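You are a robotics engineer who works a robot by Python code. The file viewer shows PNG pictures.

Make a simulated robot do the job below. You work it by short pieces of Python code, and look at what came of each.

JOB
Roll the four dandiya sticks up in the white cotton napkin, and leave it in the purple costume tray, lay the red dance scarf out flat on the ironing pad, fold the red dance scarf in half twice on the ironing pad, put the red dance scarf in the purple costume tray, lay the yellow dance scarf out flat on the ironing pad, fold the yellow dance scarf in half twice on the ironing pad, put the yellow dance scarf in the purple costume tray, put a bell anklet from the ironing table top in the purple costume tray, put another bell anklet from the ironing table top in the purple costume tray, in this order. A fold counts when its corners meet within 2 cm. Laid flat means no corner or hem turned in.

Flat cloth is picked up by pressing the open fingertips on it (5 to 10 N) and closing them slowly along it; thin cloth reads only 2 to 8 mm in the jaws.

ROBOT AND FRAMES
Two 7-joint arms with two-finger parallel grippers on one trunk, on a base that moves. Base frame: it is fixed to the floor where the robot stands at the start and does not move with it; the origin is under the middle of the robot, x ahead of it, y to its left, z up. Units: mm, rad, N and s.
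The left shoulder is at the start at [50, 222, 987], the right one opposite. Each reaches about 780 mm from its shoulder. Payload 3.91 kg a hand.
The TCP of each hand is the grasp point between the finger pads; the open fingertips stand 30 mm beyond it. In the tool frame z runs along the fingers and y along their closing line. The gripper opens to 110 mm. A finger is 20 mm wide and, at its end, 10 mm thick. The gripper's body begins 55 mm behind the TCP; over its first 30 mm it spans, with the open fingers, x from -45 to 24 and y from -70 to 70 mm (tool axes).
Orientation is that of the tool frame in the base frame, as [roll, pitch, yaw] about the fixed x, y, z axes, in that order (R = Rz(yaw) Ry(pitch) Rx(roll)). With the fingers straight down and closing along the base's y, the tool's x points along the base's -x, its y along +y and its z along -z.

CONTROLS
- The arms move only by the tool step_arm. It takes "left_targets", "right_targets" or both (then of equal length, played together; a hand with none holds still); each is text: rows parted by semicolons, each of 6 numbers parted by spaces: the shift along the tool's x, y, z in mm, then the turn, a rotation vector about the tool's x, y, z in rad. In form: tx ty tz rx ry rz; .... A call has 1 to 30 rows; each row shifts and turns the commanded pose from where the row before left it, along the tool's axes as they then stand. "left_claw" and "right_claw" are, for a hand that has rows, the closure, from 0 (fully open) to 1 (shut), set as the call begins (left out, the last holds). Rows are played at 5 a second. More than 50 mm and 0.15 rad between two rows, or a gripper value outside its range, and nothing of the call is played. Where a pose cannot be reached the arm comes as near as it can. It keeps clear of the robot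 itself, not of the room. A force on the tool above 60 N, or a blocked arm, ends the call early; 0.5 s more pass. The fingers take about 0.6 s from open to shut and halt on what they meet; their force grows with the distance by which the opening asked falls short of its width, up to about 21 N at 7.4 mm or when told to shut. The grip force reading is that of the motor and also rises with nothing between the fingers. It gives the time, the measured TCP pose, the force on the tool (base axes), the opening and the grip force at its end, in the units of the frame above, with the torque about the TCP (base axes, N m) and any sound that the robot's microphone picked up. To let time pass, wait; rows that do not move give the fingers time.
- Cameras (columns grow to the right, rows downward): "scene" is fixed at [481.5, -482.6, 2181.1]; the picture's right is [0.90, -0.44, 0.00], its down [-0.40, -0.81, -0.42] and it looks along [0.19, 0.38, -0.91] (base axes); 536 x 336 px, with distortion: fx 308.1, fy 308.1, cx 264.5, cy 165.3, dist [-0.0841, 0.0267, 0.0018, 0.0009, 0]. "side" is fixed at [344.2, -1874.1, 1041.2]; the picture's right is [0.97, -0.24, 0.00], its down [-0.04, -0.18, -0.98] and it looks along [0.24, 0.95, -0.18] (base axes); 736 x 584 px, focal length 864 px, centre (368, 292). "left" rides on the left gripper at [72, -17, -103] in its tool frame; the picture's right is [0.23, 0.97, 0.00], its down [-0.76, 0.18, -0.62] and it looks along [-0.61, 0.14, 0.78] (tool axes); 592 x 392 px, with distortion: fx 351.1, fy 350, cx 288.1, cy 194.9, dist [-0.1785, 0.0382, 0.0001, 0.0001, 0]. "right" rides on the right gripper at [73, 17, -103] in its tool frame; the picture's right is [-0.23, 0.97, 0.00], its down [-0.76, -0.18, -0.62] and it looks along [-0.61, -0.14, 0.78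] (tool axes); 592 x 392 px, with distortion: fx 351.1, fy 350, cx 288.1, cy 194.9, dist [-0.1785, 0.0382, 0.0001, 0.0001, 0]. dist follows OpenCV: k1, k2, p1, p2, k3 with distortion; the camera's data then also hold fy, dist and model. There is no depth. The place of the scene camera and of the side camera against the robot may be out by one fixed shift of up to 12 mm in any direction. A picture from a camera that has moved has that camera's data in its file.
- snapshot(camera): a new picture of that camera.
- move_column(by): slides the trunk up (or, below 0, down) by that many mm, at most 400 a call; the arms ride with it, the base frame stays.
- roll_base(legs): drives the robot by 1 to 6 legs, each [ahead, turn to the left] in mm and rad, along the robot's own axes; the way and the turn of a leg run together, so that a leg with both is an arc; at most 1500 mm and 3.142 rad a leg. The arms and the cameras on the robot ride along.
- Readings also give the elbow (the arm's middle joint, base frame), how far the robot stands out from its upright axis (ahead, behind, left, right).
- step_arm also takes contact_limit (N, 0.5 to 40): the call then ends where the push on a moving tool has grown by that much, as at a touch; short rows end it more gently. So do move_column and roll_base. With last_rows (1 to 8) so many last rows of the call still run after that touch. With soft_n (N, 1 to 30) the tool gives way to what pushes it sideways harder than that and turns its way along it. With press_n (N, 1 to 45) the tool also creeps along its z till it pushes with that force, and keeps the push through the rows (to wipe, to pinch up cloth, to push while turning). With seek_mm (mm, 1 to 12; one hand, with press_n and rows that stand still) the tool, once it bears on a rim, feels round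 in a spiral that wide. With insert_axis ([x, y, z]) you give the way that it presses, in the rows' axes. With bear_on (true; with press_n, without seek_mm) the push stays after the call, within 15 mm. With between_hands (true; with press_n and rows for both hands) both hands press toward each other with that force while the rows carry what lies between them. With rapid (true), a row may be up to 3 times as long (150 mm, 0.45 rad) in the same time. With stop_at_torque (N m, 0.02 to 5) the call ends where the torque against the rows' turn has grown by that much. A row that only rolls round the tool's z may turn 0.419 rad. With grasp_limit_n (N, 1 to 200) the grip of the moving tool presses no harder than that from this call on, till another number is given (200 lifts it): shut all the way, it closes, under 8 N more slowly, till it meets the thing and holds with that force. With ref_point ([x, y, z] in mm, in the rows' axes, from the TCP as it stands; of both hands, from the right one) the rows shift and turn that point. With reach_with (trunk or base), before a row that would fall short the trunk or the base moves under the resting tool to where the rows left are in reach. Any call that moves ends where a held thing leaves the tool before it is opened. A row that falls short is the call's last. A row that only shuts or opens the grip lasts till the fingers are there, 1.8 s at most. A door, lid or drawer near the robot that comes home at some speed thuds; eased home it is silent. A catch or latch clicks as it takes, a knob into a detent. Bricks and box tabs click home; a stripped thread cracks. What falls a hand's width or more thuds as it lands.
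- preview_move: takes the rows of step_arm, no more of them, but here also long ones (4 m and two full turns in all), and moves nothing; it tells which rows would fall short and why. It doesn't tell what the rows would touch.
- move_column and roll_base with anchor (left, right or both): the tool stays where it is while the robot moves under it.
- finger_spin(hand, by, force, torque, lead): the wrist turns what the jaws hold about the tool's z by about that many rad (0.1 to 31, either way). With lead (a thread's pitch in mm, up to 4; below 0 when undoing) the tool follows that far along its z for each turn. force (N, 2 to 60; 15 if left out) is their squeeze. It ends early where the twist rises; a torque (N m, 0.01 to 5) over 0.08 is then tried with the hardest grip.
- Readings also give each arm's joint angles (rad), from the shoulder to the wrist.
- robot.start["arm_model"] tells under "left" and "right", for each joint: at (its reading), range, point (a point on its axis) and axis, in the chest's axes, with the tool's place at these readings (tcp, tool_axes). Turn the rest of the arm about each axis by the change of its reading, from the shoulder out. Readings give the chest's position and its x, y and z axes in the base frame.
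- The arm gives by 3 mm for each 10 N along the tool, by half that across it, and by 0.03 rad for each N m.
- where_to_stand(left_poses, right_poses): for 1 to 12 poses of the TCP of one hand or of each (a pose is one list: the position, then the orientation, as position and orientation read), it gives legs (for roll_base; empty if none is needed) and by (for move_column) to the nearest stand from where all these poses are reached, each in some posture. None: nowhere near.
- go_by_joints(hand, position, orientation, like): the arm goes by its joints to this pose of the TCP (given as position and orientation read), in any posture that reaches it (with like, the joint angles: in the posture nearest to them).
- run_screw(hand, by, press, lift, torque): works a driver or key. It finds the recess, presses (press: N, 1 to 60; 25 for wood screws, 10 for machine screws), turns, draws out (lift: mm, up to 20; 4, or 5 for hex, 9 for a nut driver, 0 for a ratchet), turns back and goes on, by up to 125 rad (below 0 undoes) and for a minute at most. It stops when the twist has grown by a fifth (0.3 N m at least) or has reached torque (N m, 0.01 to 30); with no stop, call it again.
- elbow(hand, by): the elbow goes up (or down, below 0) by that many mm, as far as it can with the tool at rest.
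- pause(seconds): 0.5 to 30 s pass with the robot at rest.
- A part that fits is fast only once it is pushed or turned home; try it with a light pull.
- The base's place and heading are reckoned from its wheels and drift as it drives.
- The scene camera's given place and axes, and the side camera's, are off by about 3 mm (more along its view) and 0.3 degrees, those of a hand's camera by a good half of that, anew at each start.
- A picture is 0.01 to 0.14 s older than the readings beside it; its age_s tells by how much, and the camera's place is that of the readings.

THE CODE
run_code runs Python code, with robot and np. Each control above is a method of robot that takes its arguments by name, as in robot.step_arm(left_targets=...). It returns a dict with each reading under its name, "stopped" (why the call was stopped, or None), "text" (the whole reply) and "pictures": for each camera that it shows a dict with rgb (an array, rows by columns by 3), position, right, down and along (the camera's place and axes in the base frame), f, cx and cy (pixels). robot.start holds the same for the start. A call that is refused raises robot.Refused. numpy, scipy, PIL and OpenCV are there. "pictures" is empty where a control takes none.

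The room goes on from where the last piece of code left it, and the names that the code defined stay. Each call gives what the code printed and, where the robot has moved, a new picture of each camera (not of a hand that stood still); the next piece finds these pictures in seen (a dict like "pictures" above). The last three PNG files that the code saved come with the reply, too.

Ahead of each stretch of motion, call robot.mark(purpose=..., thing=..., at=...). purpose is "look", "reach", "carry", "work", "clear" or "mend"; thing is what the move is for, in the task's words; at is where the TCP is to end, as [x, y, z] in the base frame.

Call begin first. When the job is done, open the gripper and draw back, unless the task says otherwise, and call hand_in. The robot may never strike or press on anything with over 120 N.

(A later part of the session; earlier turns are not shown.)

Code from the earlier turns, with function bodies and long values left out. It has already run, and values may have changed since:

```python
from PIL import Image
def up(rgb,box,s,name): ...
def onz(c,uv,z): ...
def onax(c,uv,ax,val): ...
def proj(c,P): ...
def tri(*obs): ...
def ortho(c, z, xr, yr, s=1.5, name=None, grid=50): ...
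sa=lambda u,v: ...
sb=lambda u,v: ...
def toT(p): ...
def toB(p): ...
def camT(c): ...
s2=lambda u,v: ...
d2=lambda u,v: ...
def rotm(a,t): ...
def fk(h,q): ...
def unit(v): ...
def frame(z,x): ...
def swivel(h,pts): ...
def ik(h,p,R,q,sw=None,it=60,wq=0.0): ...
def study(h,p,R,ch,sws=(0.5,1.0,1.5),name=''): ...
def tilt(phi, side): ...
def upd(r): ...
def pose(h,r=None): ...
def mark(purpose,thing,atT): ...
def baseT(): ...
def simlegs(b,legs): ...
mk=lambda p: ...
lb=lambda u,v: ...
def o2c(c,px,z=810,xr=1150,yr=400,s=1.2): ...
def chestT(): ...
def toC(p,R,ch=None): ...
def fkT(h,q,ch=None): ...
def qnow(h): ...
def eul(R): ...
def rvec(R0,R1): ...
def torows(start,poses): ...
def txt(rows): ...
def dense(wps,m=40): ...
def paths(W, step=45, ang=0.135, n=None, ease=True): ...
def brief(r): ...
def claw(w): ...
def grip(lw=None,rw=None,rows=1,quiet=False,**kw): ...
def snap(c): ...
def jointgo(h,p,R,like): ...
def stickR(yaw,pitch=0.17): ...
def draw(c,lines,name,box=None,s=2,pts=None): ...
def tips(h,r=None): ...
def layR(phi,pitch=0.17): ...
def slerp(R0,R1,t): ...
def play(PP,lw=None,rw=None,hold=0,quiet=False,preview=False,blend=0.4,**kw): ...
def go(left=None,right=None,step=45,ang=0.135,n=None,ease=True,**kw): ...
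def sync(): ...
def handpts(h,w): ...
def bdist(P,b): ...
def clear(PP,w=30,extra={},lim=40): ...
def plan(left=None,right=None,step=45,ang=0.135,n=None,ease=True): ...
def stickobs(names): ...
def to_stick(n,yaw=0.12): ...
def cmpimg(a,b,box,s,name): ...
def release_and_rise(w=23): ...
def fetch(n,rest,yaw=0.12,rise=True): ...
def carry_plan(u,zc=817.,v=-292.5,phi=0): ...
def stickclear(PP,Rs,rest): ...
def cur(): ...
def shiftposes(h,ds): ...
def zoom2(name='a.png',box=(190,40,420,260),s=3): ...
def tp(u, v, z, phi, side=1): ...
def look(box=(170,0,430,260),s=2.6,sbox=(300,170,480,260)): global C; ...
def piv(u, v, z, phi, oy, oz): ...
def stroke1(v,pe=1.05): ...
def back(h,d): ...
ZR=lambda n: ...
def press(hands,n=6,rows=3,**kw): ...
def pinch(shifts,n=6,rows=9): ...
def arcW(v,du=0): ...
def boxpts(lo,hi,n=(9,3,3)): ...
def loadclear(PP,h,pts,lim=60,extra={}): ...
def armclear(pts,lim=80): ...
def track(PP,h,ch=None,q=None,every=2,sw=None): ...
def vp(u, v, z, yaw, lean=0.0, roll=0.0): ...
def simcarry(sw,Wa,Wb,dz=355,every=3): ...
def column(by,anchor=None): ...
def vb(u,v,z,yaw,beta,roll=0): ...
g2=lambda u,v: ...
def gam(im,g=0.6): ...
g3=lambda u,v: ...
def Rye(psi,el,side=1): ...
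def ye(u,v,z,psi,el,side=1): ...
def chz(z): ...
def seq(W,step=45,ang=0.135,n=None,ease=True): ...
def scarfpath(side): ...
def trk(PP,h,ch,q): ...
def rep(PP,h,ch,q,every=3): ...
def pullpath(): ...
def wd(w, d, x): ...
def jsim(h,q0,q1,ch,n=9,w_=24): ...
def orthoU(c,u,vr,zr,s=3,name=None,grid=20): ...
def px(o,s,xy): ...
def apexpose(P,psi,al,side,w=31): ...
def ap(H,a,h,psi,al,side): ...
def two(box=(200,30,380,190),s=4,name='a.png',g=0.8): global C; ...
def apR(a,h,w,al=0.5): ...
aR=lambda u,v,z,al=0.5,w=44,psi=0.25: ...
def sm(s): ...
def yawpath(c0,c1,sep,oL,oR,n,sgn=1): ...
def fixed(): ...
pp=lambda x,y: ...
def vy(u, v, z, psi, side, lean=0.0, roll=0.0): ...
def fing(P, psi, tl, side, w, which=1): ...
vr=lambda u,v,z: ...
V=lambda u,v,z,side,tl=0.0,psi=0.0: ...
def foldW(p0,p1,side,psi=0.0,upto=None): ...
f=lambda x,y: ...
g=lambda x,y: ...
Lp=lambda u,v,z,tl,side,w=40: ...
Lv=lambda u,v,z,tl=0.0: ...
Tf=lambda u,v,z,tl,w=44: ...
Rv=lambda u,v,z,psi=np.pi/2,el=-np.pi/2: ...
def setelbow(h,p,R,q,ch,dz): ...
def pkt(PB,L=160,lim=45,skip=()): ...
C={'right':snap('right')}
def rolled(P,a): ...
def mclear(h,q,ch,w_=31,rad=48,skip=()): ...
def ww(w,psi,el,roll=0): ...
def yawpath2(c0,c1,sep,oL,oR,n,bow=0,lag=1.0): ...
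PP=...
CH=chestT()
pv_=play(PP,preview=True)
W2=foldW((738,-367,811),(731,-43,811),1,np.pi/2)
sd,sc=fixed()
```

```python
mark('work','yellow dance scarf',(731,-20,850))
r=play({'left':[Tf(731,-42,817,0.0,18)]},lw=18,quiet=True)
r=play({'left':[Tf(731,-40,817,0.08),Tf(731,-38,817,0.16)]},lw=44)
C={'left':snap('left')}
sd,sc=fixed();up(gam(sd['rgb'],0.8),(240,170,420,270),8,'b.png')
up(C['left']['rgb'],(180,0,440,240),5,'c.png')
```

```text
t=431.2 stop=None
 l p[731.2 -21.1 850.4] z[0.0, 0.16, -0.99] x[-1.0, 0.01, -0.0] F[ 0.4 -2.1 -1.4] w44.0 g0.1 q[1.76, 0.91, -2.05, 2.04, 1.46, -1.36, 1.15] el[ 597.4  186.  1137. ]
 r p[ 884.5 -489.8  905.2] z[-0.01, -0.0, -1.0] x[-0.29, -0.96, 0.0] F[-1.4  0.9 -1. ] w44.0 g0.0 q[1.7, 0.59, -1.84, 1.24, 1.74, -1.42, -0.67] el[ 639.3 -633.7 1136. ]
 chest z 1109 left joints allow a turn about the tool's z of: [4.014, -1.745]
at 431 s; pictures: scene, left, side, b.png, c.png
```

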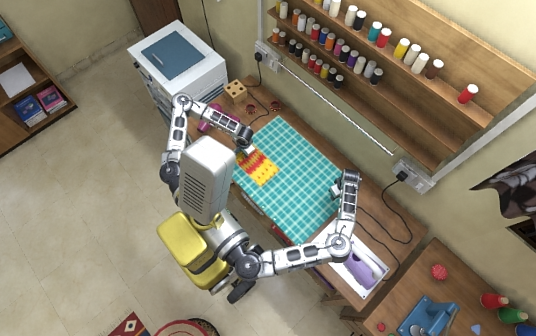

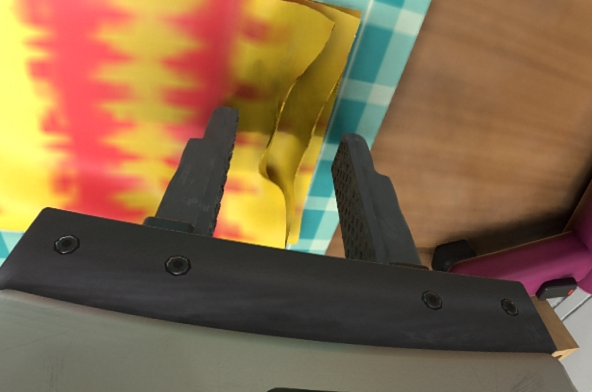

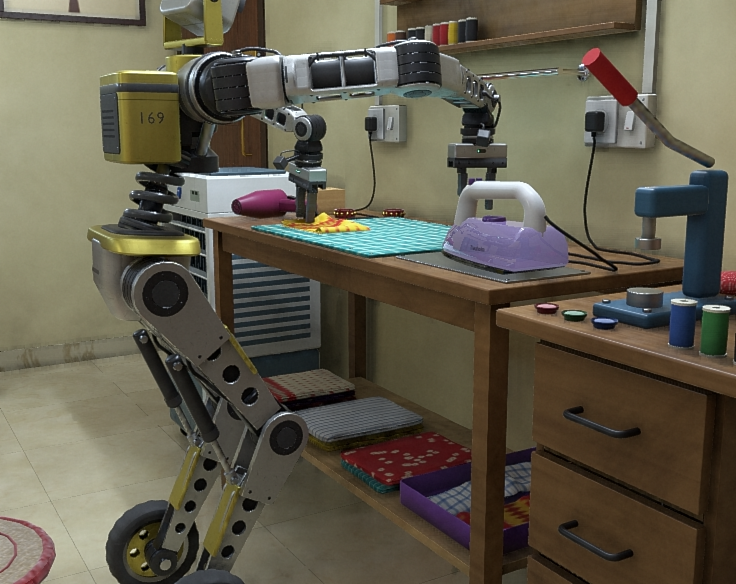

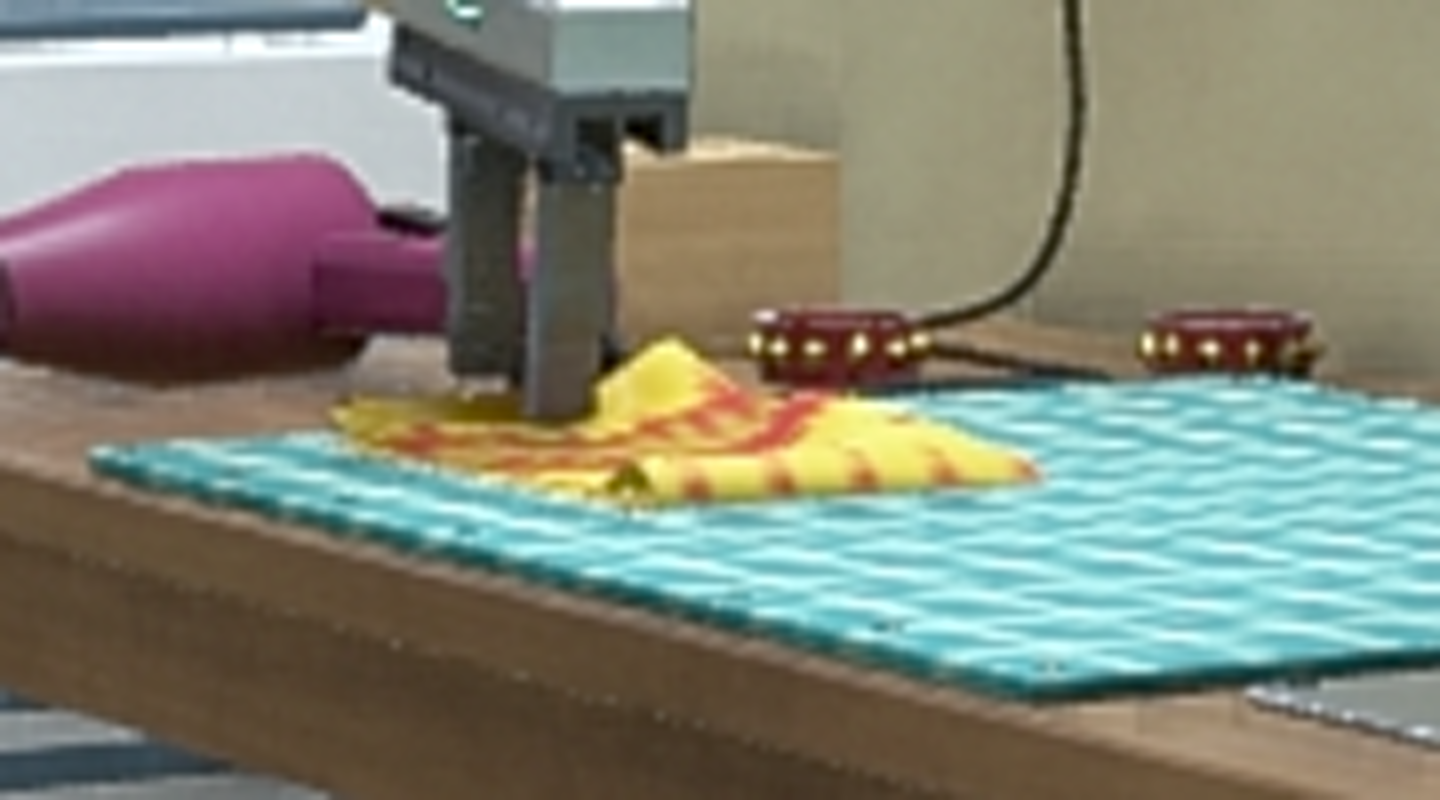

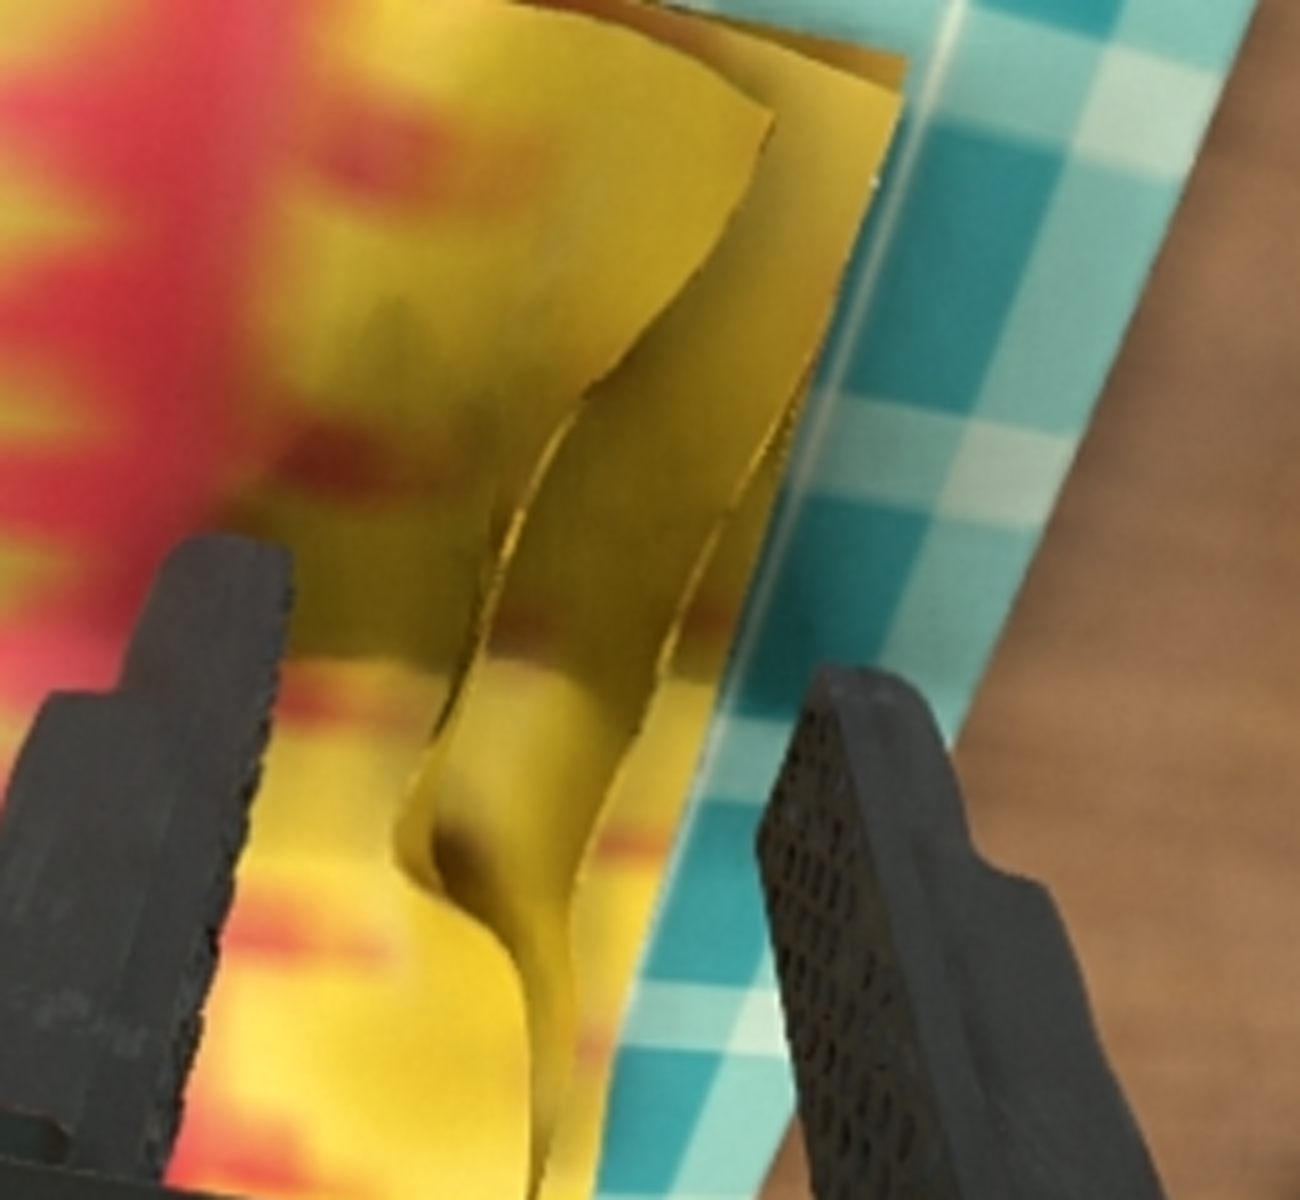

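```python
r=go(left=[Tf(733,-24,818,0.2),Tf(734,-5,818,0.25)],step=10,quiet=True)
r=press(['left'],4,rows=2)
r=play({'left':shiftposes('left',[np.array([0,3.5,0])*(i+1)/2 for i in range(2)])},press_n=4,hold=1);print([t.round(1).tolist() for t in tips('left')])
mark('clear','yellow dance scarf',(724,-25,880))
r=go(left=[Tf(733,-2,828,0.25),Lv(724,-22,850,0.1)],step=25)
C={'left':snap('left')}
sd,sc=fixed();up(gam(sd['rgb'],0.8),(275,200,385,245),13,'b.png')
up(C['left']['rgb'],(180,0,440,240),5,'a.png')
ortho(C['left'],814,(650,840),(-200,40),4.5,'c.png',10)
```

```text
t=434.0 stop=None
 l p[733.6  13.8 848. ] z[-0.0, 0.25, -0.97] x[-1.0, -0.0, 0.0] F[ 0.1 -3.8  1.8] w44.0 g0.2 q[1.77, 0.95, -2.09, 2.02, 1.41, -1.42, 1.11] el[ 588.3  193.9 1136. ]
 r p[ 884.4 -489.8  905. ] z[-0.01, -0.0, -1.0] x[-0.29, -0.96, 0.0] F[-1.6  0.5 -0.7] w44.0 g0.1 q[1.7, 0.59, -1.84, 1.24, 1.74, -1.42, -0.67] el[ 639.3 -633.7 1136. ]
 chest z 1109 left joints allow a turn about the tool's z of: [4.014, -1.92]
[[743.6, -0.2, 813.5], [743.5, 42.5, 824.3], [723.6, -0.2, 813.5], [723.5, 42.4, 824.3]]
t=435.3 stop=None
 l p[724.1 -25.4 879.3] z[0.0, 0.1, -0.99] x[-1.0, 0.01, -0.0] F[ 1.2  0.1 -0.3] w44.0 g0.1 q[1.8, 0.96, -1.98, 2.09, 1.52, -1.4, 1.12] el[ 583.8  196.3 1142. ]
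 r p[ 884.5 -489.7  904.9] z[-0.01, -0.0, -1.0] x[-0.29, -0.96, 0.0] F[-1.6  0.5 -0.6] w44.0 g0.1 q[1.7, 0.59, -1.84, 1.24, 1.74, -1.42, -0.67] el[ 639.3 -633.7 1136. ]
 chest z 1109 left joints allow a turn about the tool's z of: [4.014, -1.745]
at 435 s; pictures: scene, left, side, b.png, a.png, c.png
```

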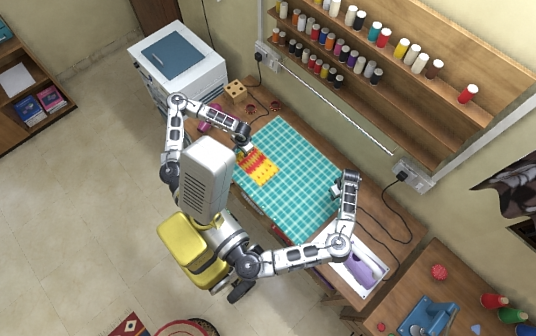

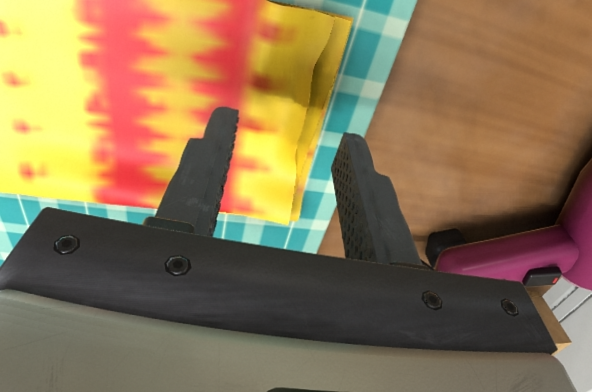

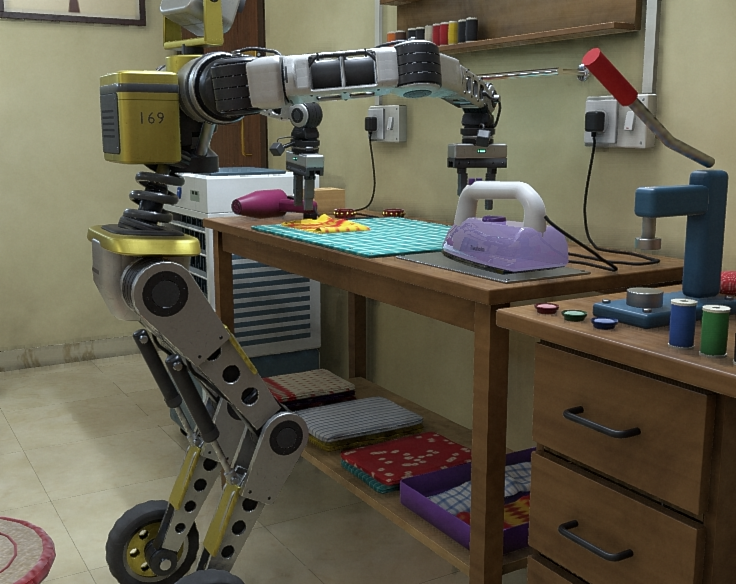

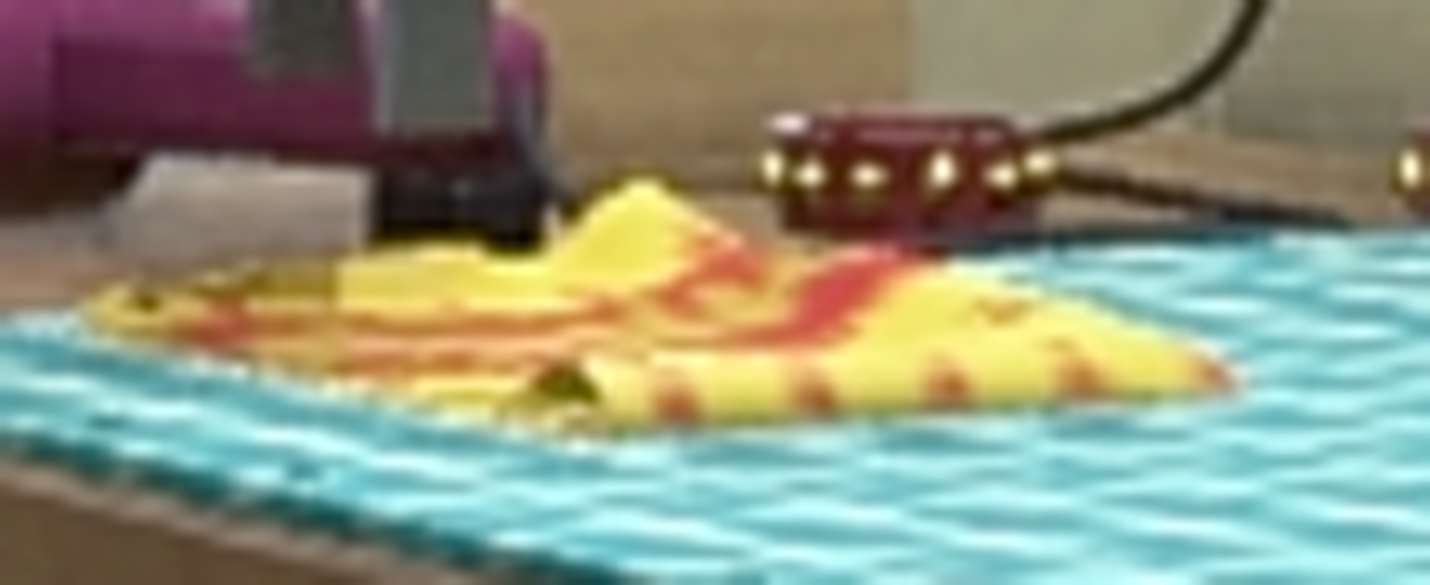

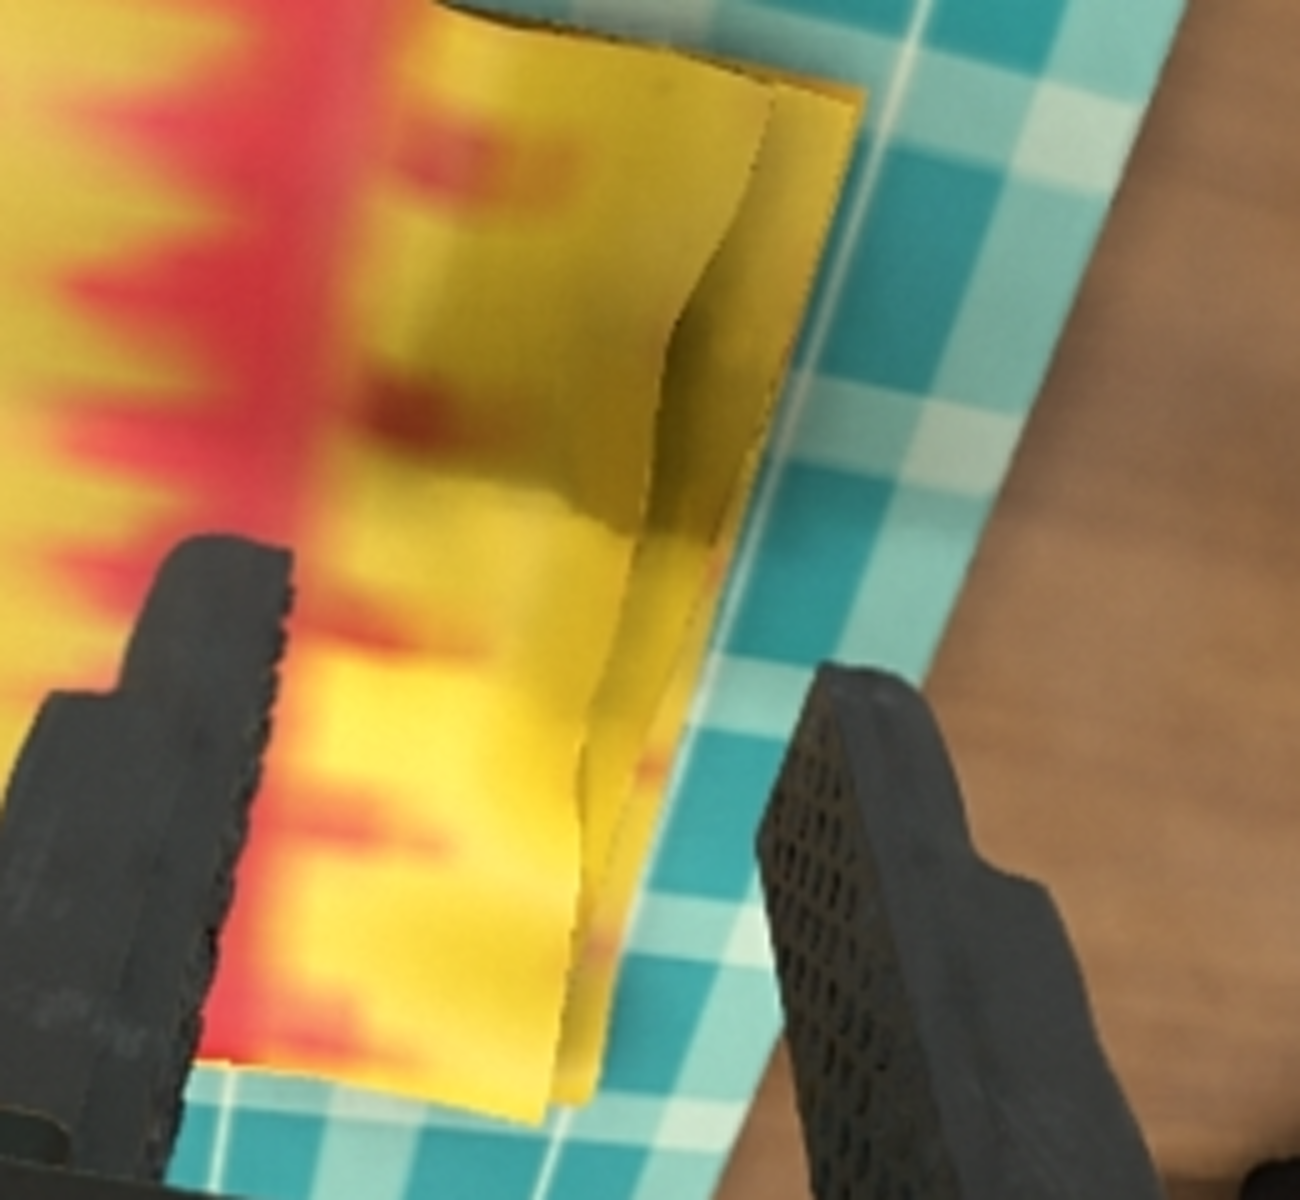

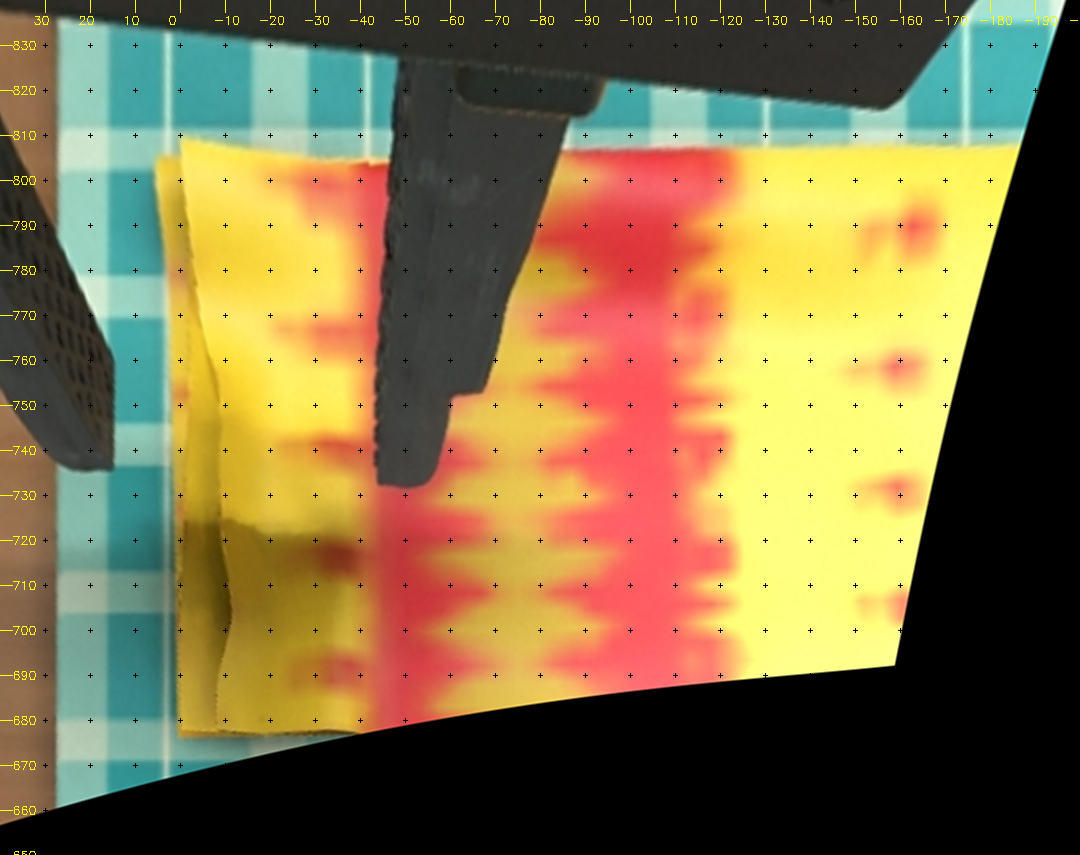

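```python
mark('work','yellow dance scarf',(786,-57,845))
r=go(left=[Lv(772,-50,850,0.03),Lv(786,-57,838,0),Lv(786,-57,817,0)],step=20,lw=92,quiet=True)
r=press(['left'],8,rows=4);print([t.round(1).tolist() for t in tips('left')])
PP=plan(left=[Lv(786,-57,835),ye(805,-5,880,1.0,-1.3,1),ye(850,50,930,0.05,-0.85,1)],
        right=[ye(876,-465,880,-0.35,-np.pi/2,-1),ye(812,-315,872,-0.95,-np.pi/2,-1),Rv(742,-184,850,np.pi/2,-np.pi/2+0.05)])
clear(PP,55);rep(PP,'right',chestT(),qnow('right'),20)
mark('reach','yellow dance scarf',(742,-184,880))
r=play(PP,rw=55)
two((60,0,520,300),1.8)
sd,sc=fixed();up(gam(sd['rgb'],0.8),(275,200,385,245),13,'b.png')
ortho(C['right'],814,(660,840),(-260,20),4,'c.png',20)
```

```text
[[796.2, -102.9, 809.8], [796.2, -11.3, 810.4], [776.2, -102.9, 809.8], [776.2, -11.3, 810.4]]
left 14 rows, near: {'table': (27, 0)}
right 14 rows, near: {}
hands apart 123.0
r 0 [ 875. -463.  880.] [1.71, 0.57, -1.84, 1.31, 1.74, -1.42, -0.53] e0 el [ 642. -628. 1141.] wr [ 875. -463. 1100.] {}
r 13 [ 742. -184.  850.] [1.7, 0.01, -1.85, 1.5, 1.74, -1.25, 1.42] e0 el [ 682. -468. 1143.] wr [ 742. -195. 1070.] {}
t=441.2 stop=None
 l p[829.7  50.  949.5] z[0.66, 0.03, -0.75] x[-0.05, 1.0, -0.0] F[-0.7 -2.  -2.6] w91.6 g0.0 q[1.97, 1.28, -2.09, 2.14, 0.94, -1.01, -0.42] el[ 502.1  244.5 1139. ]
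 r p[ 741.3 -184.9  879. ] z[-0.01, 0.05, -1.0] x[-1.0, 0.0, 0.01] F[-0.9 -0.9 -1.3] w55.2 g0.0 q[1.7, 0.01, -1.85, 1.5, 1.74, -1.26, 1.42] el[ 683.1 -468.3 1141. ]
 chest z 1108 left joints allow a turn about the tool's z of: [2.618, -3.491] | right joints allow a turn about the tool's z of: [1.571, -4.363]
at 441 s; pictures: scene, right, left, side, a.png, b.png, c.png
```

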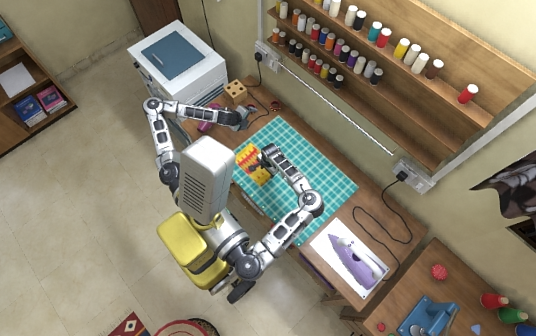

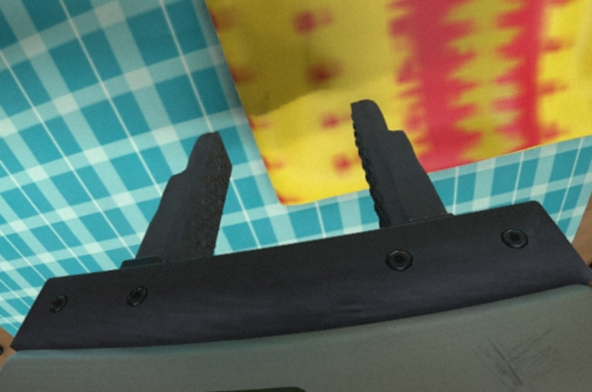

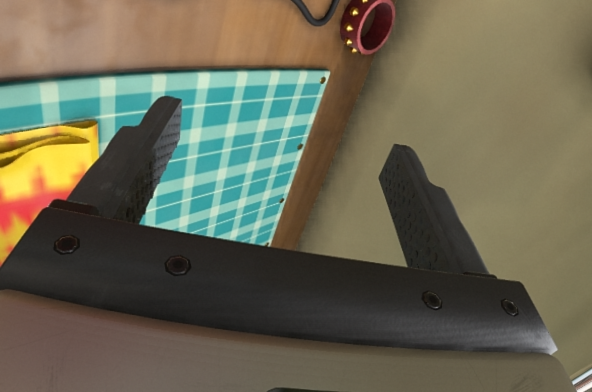

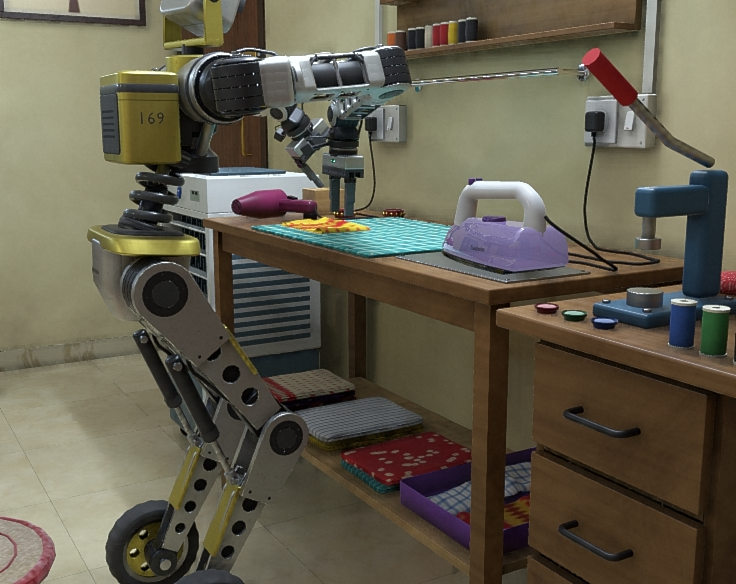

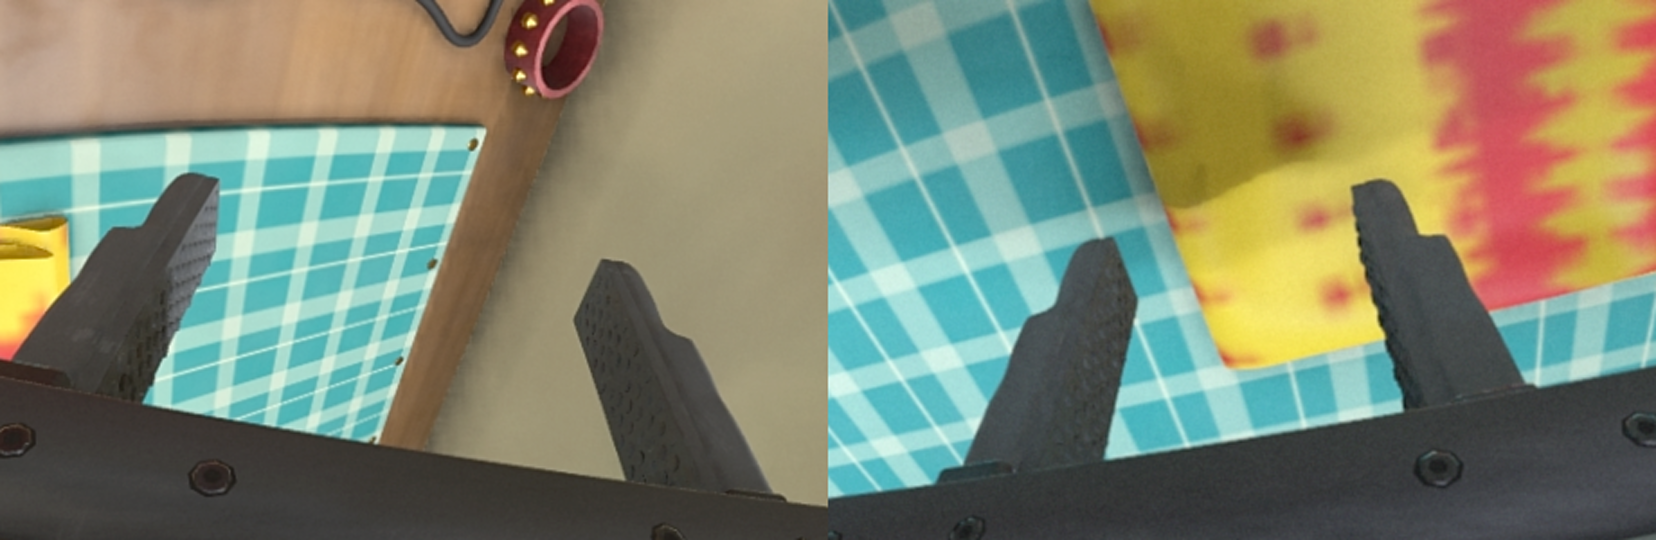

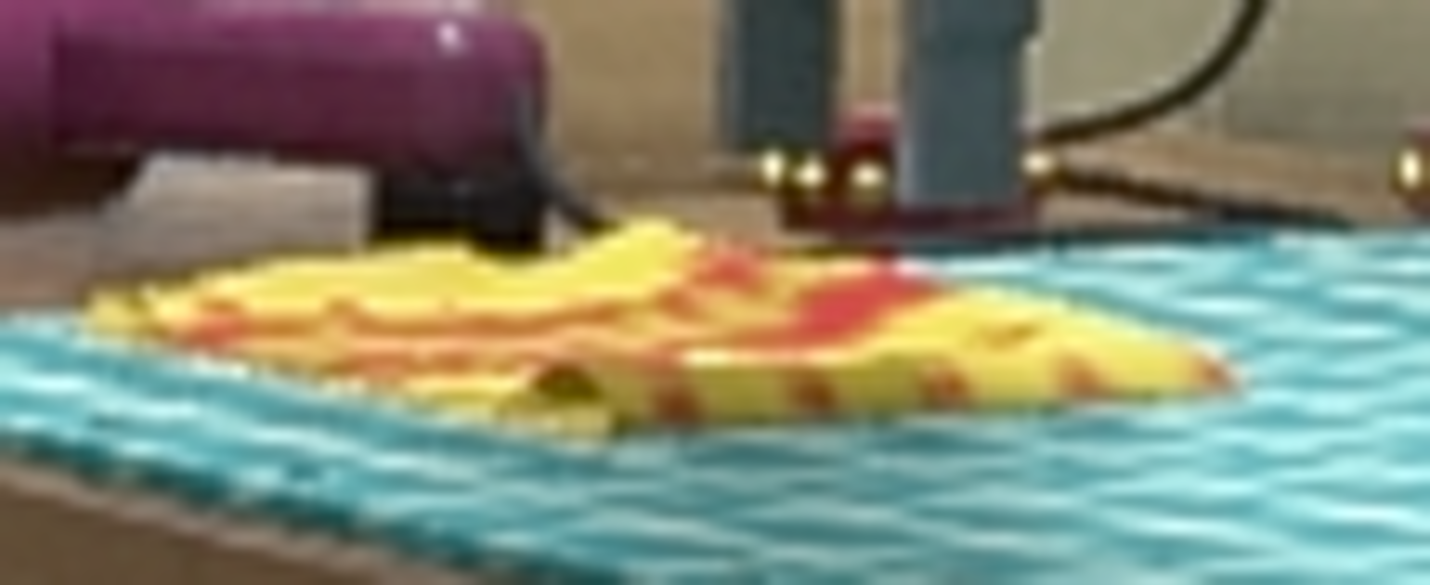

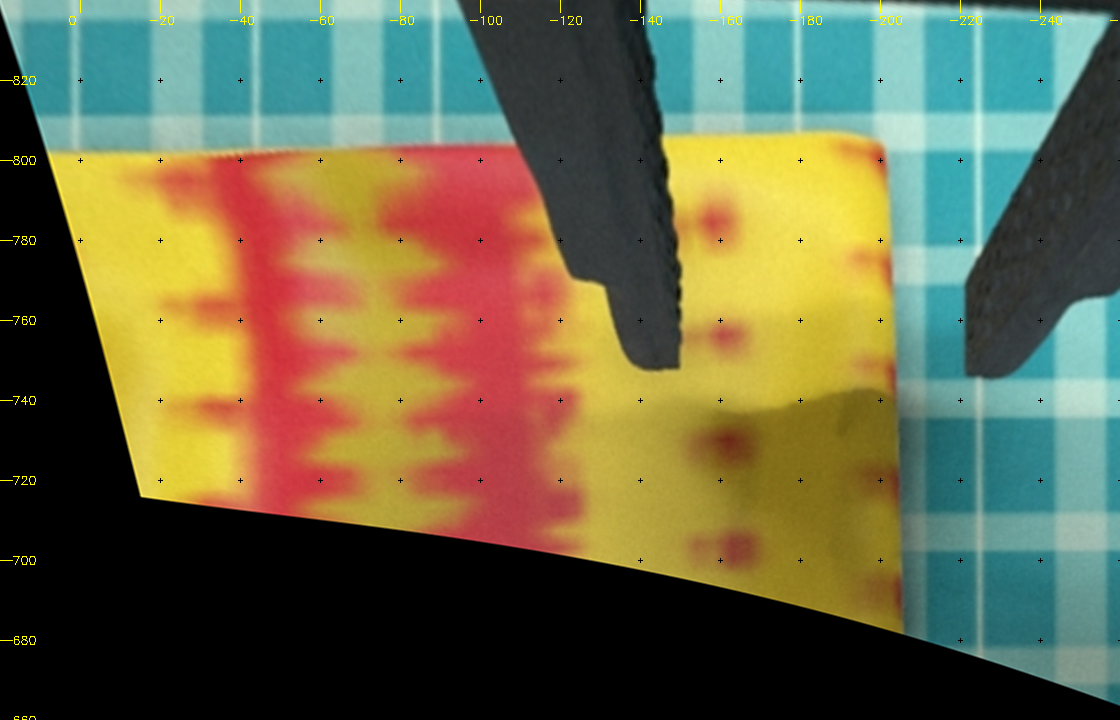

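```python
up(C['left']['rgb'],(0,95,160,215),7,'a.png')
ortho(C['left'],812,(720,860),(-80,30),6,'c.png',10)
print(C['left']['position'],toT(C['left']['position']))
```

```text
[ 745.7  118.  1015.1] [ 748.6  -98.6 1015.1]
at 441 s; pictures: a.png, c.png
```

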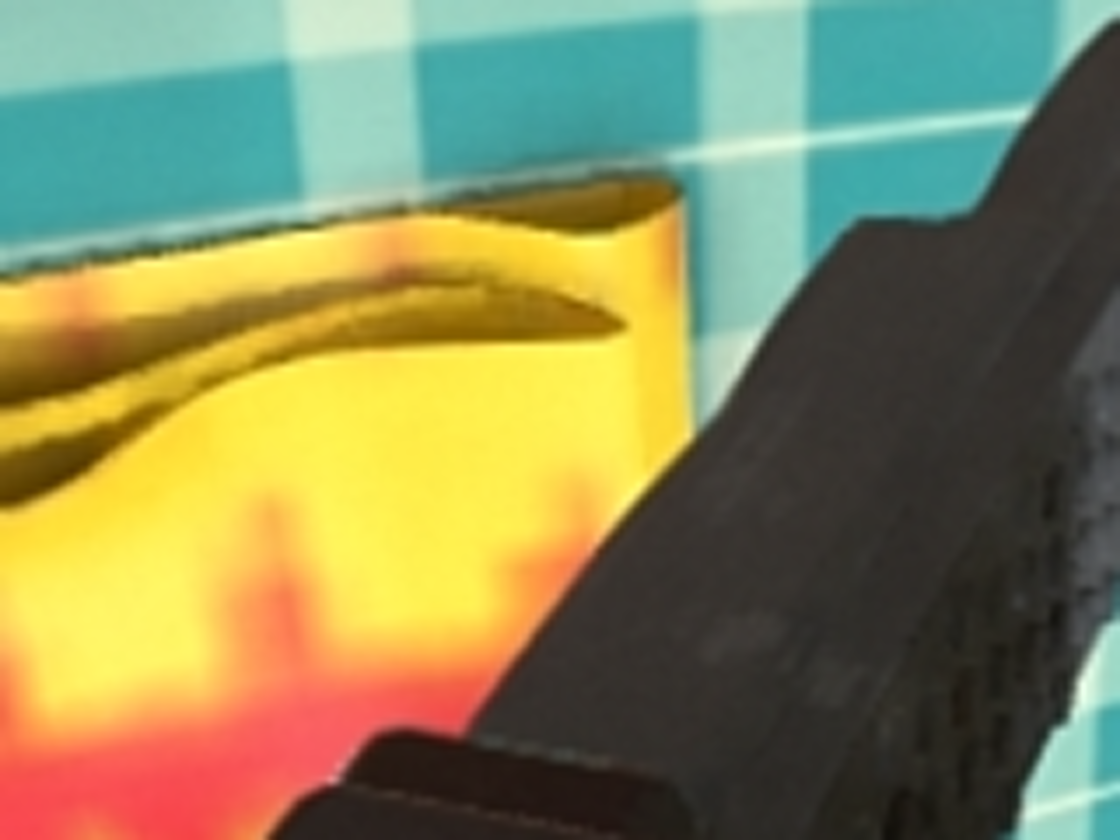

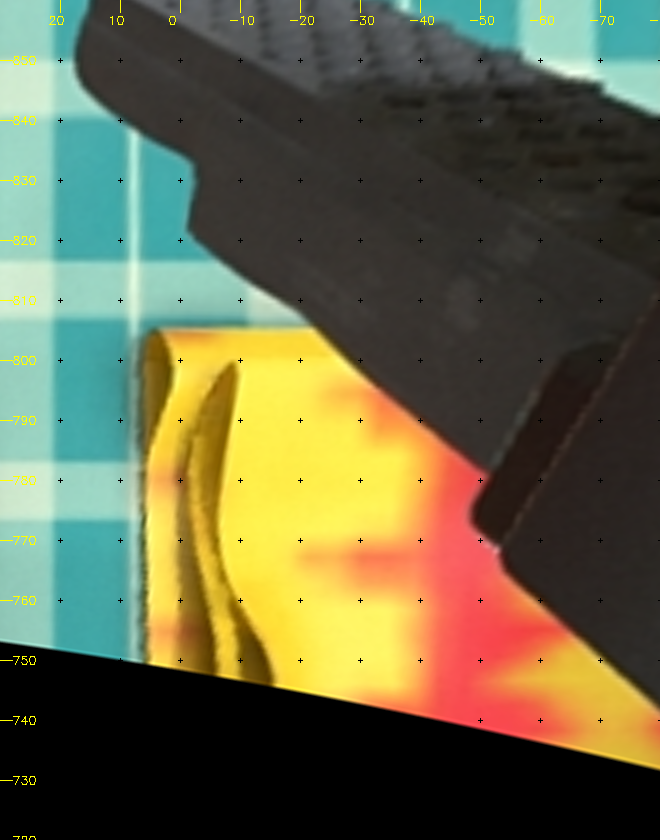

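```python
mark('reach','yellow dance scarf',(742,-181,841))
r=go(right=[Rv(742,-182,828,np.pi/2,-np.pi/2+0.06),Rv(742,-181.5,812.5,np.pi/2,-np.pi/2+0.06)],step=20,hold=1,quiet=True)
print([t.round(1).tolist() for t in tips('right')])
r=pinch({'right':(0,23,0)},rows=11)
C={'right':snap('right')};up(C['right']['rgb'],(120,0,470,260),3.5,'a.png')
sd,sc=fixed();up(gam(sd['rgb'],0.8),(275,200,385,245),13,'b.png')
```

```text
[[751.8, -208.9, 810.2], [751.8, -153.8, 813.5], [731.8, -208.9, 810.2], [731.8, -153.8, 813.5]]
tips z [[808.9, 812.0, 808.9, 812.0]]
slow [29.2]
t=446.9 stop=None
 l p[829.3  49.8 949.6] z[0.66, 0.03, -0.75] x[-0.05, 1.0, -0.0] F[ 0.  -1.7 -1.7] w91.6 g0.0 q[1.97, 1.28, -2.09, 2.14, 0.94, -1.01, -0.42] el[ 502.1  244.5 1139. ]
 r p[ 743.5 -159.3  842.5] z[0.01, 0.06, -1.0] x[-1.0, 0.01, -0.01] F[ 0.8 -0.4  8.9] w6.8 g11.7 q[1.61, -0.08, -1.87, 1.39, 1.67, -1.22, 1.43] el[ 682.8 -441.1 1114. ]
 chest z 1108 right joints allow a turn about the tool's z of: [1.571, -4.363]
at 447 s; pictures: scene, right, side, a.png, b.png
```

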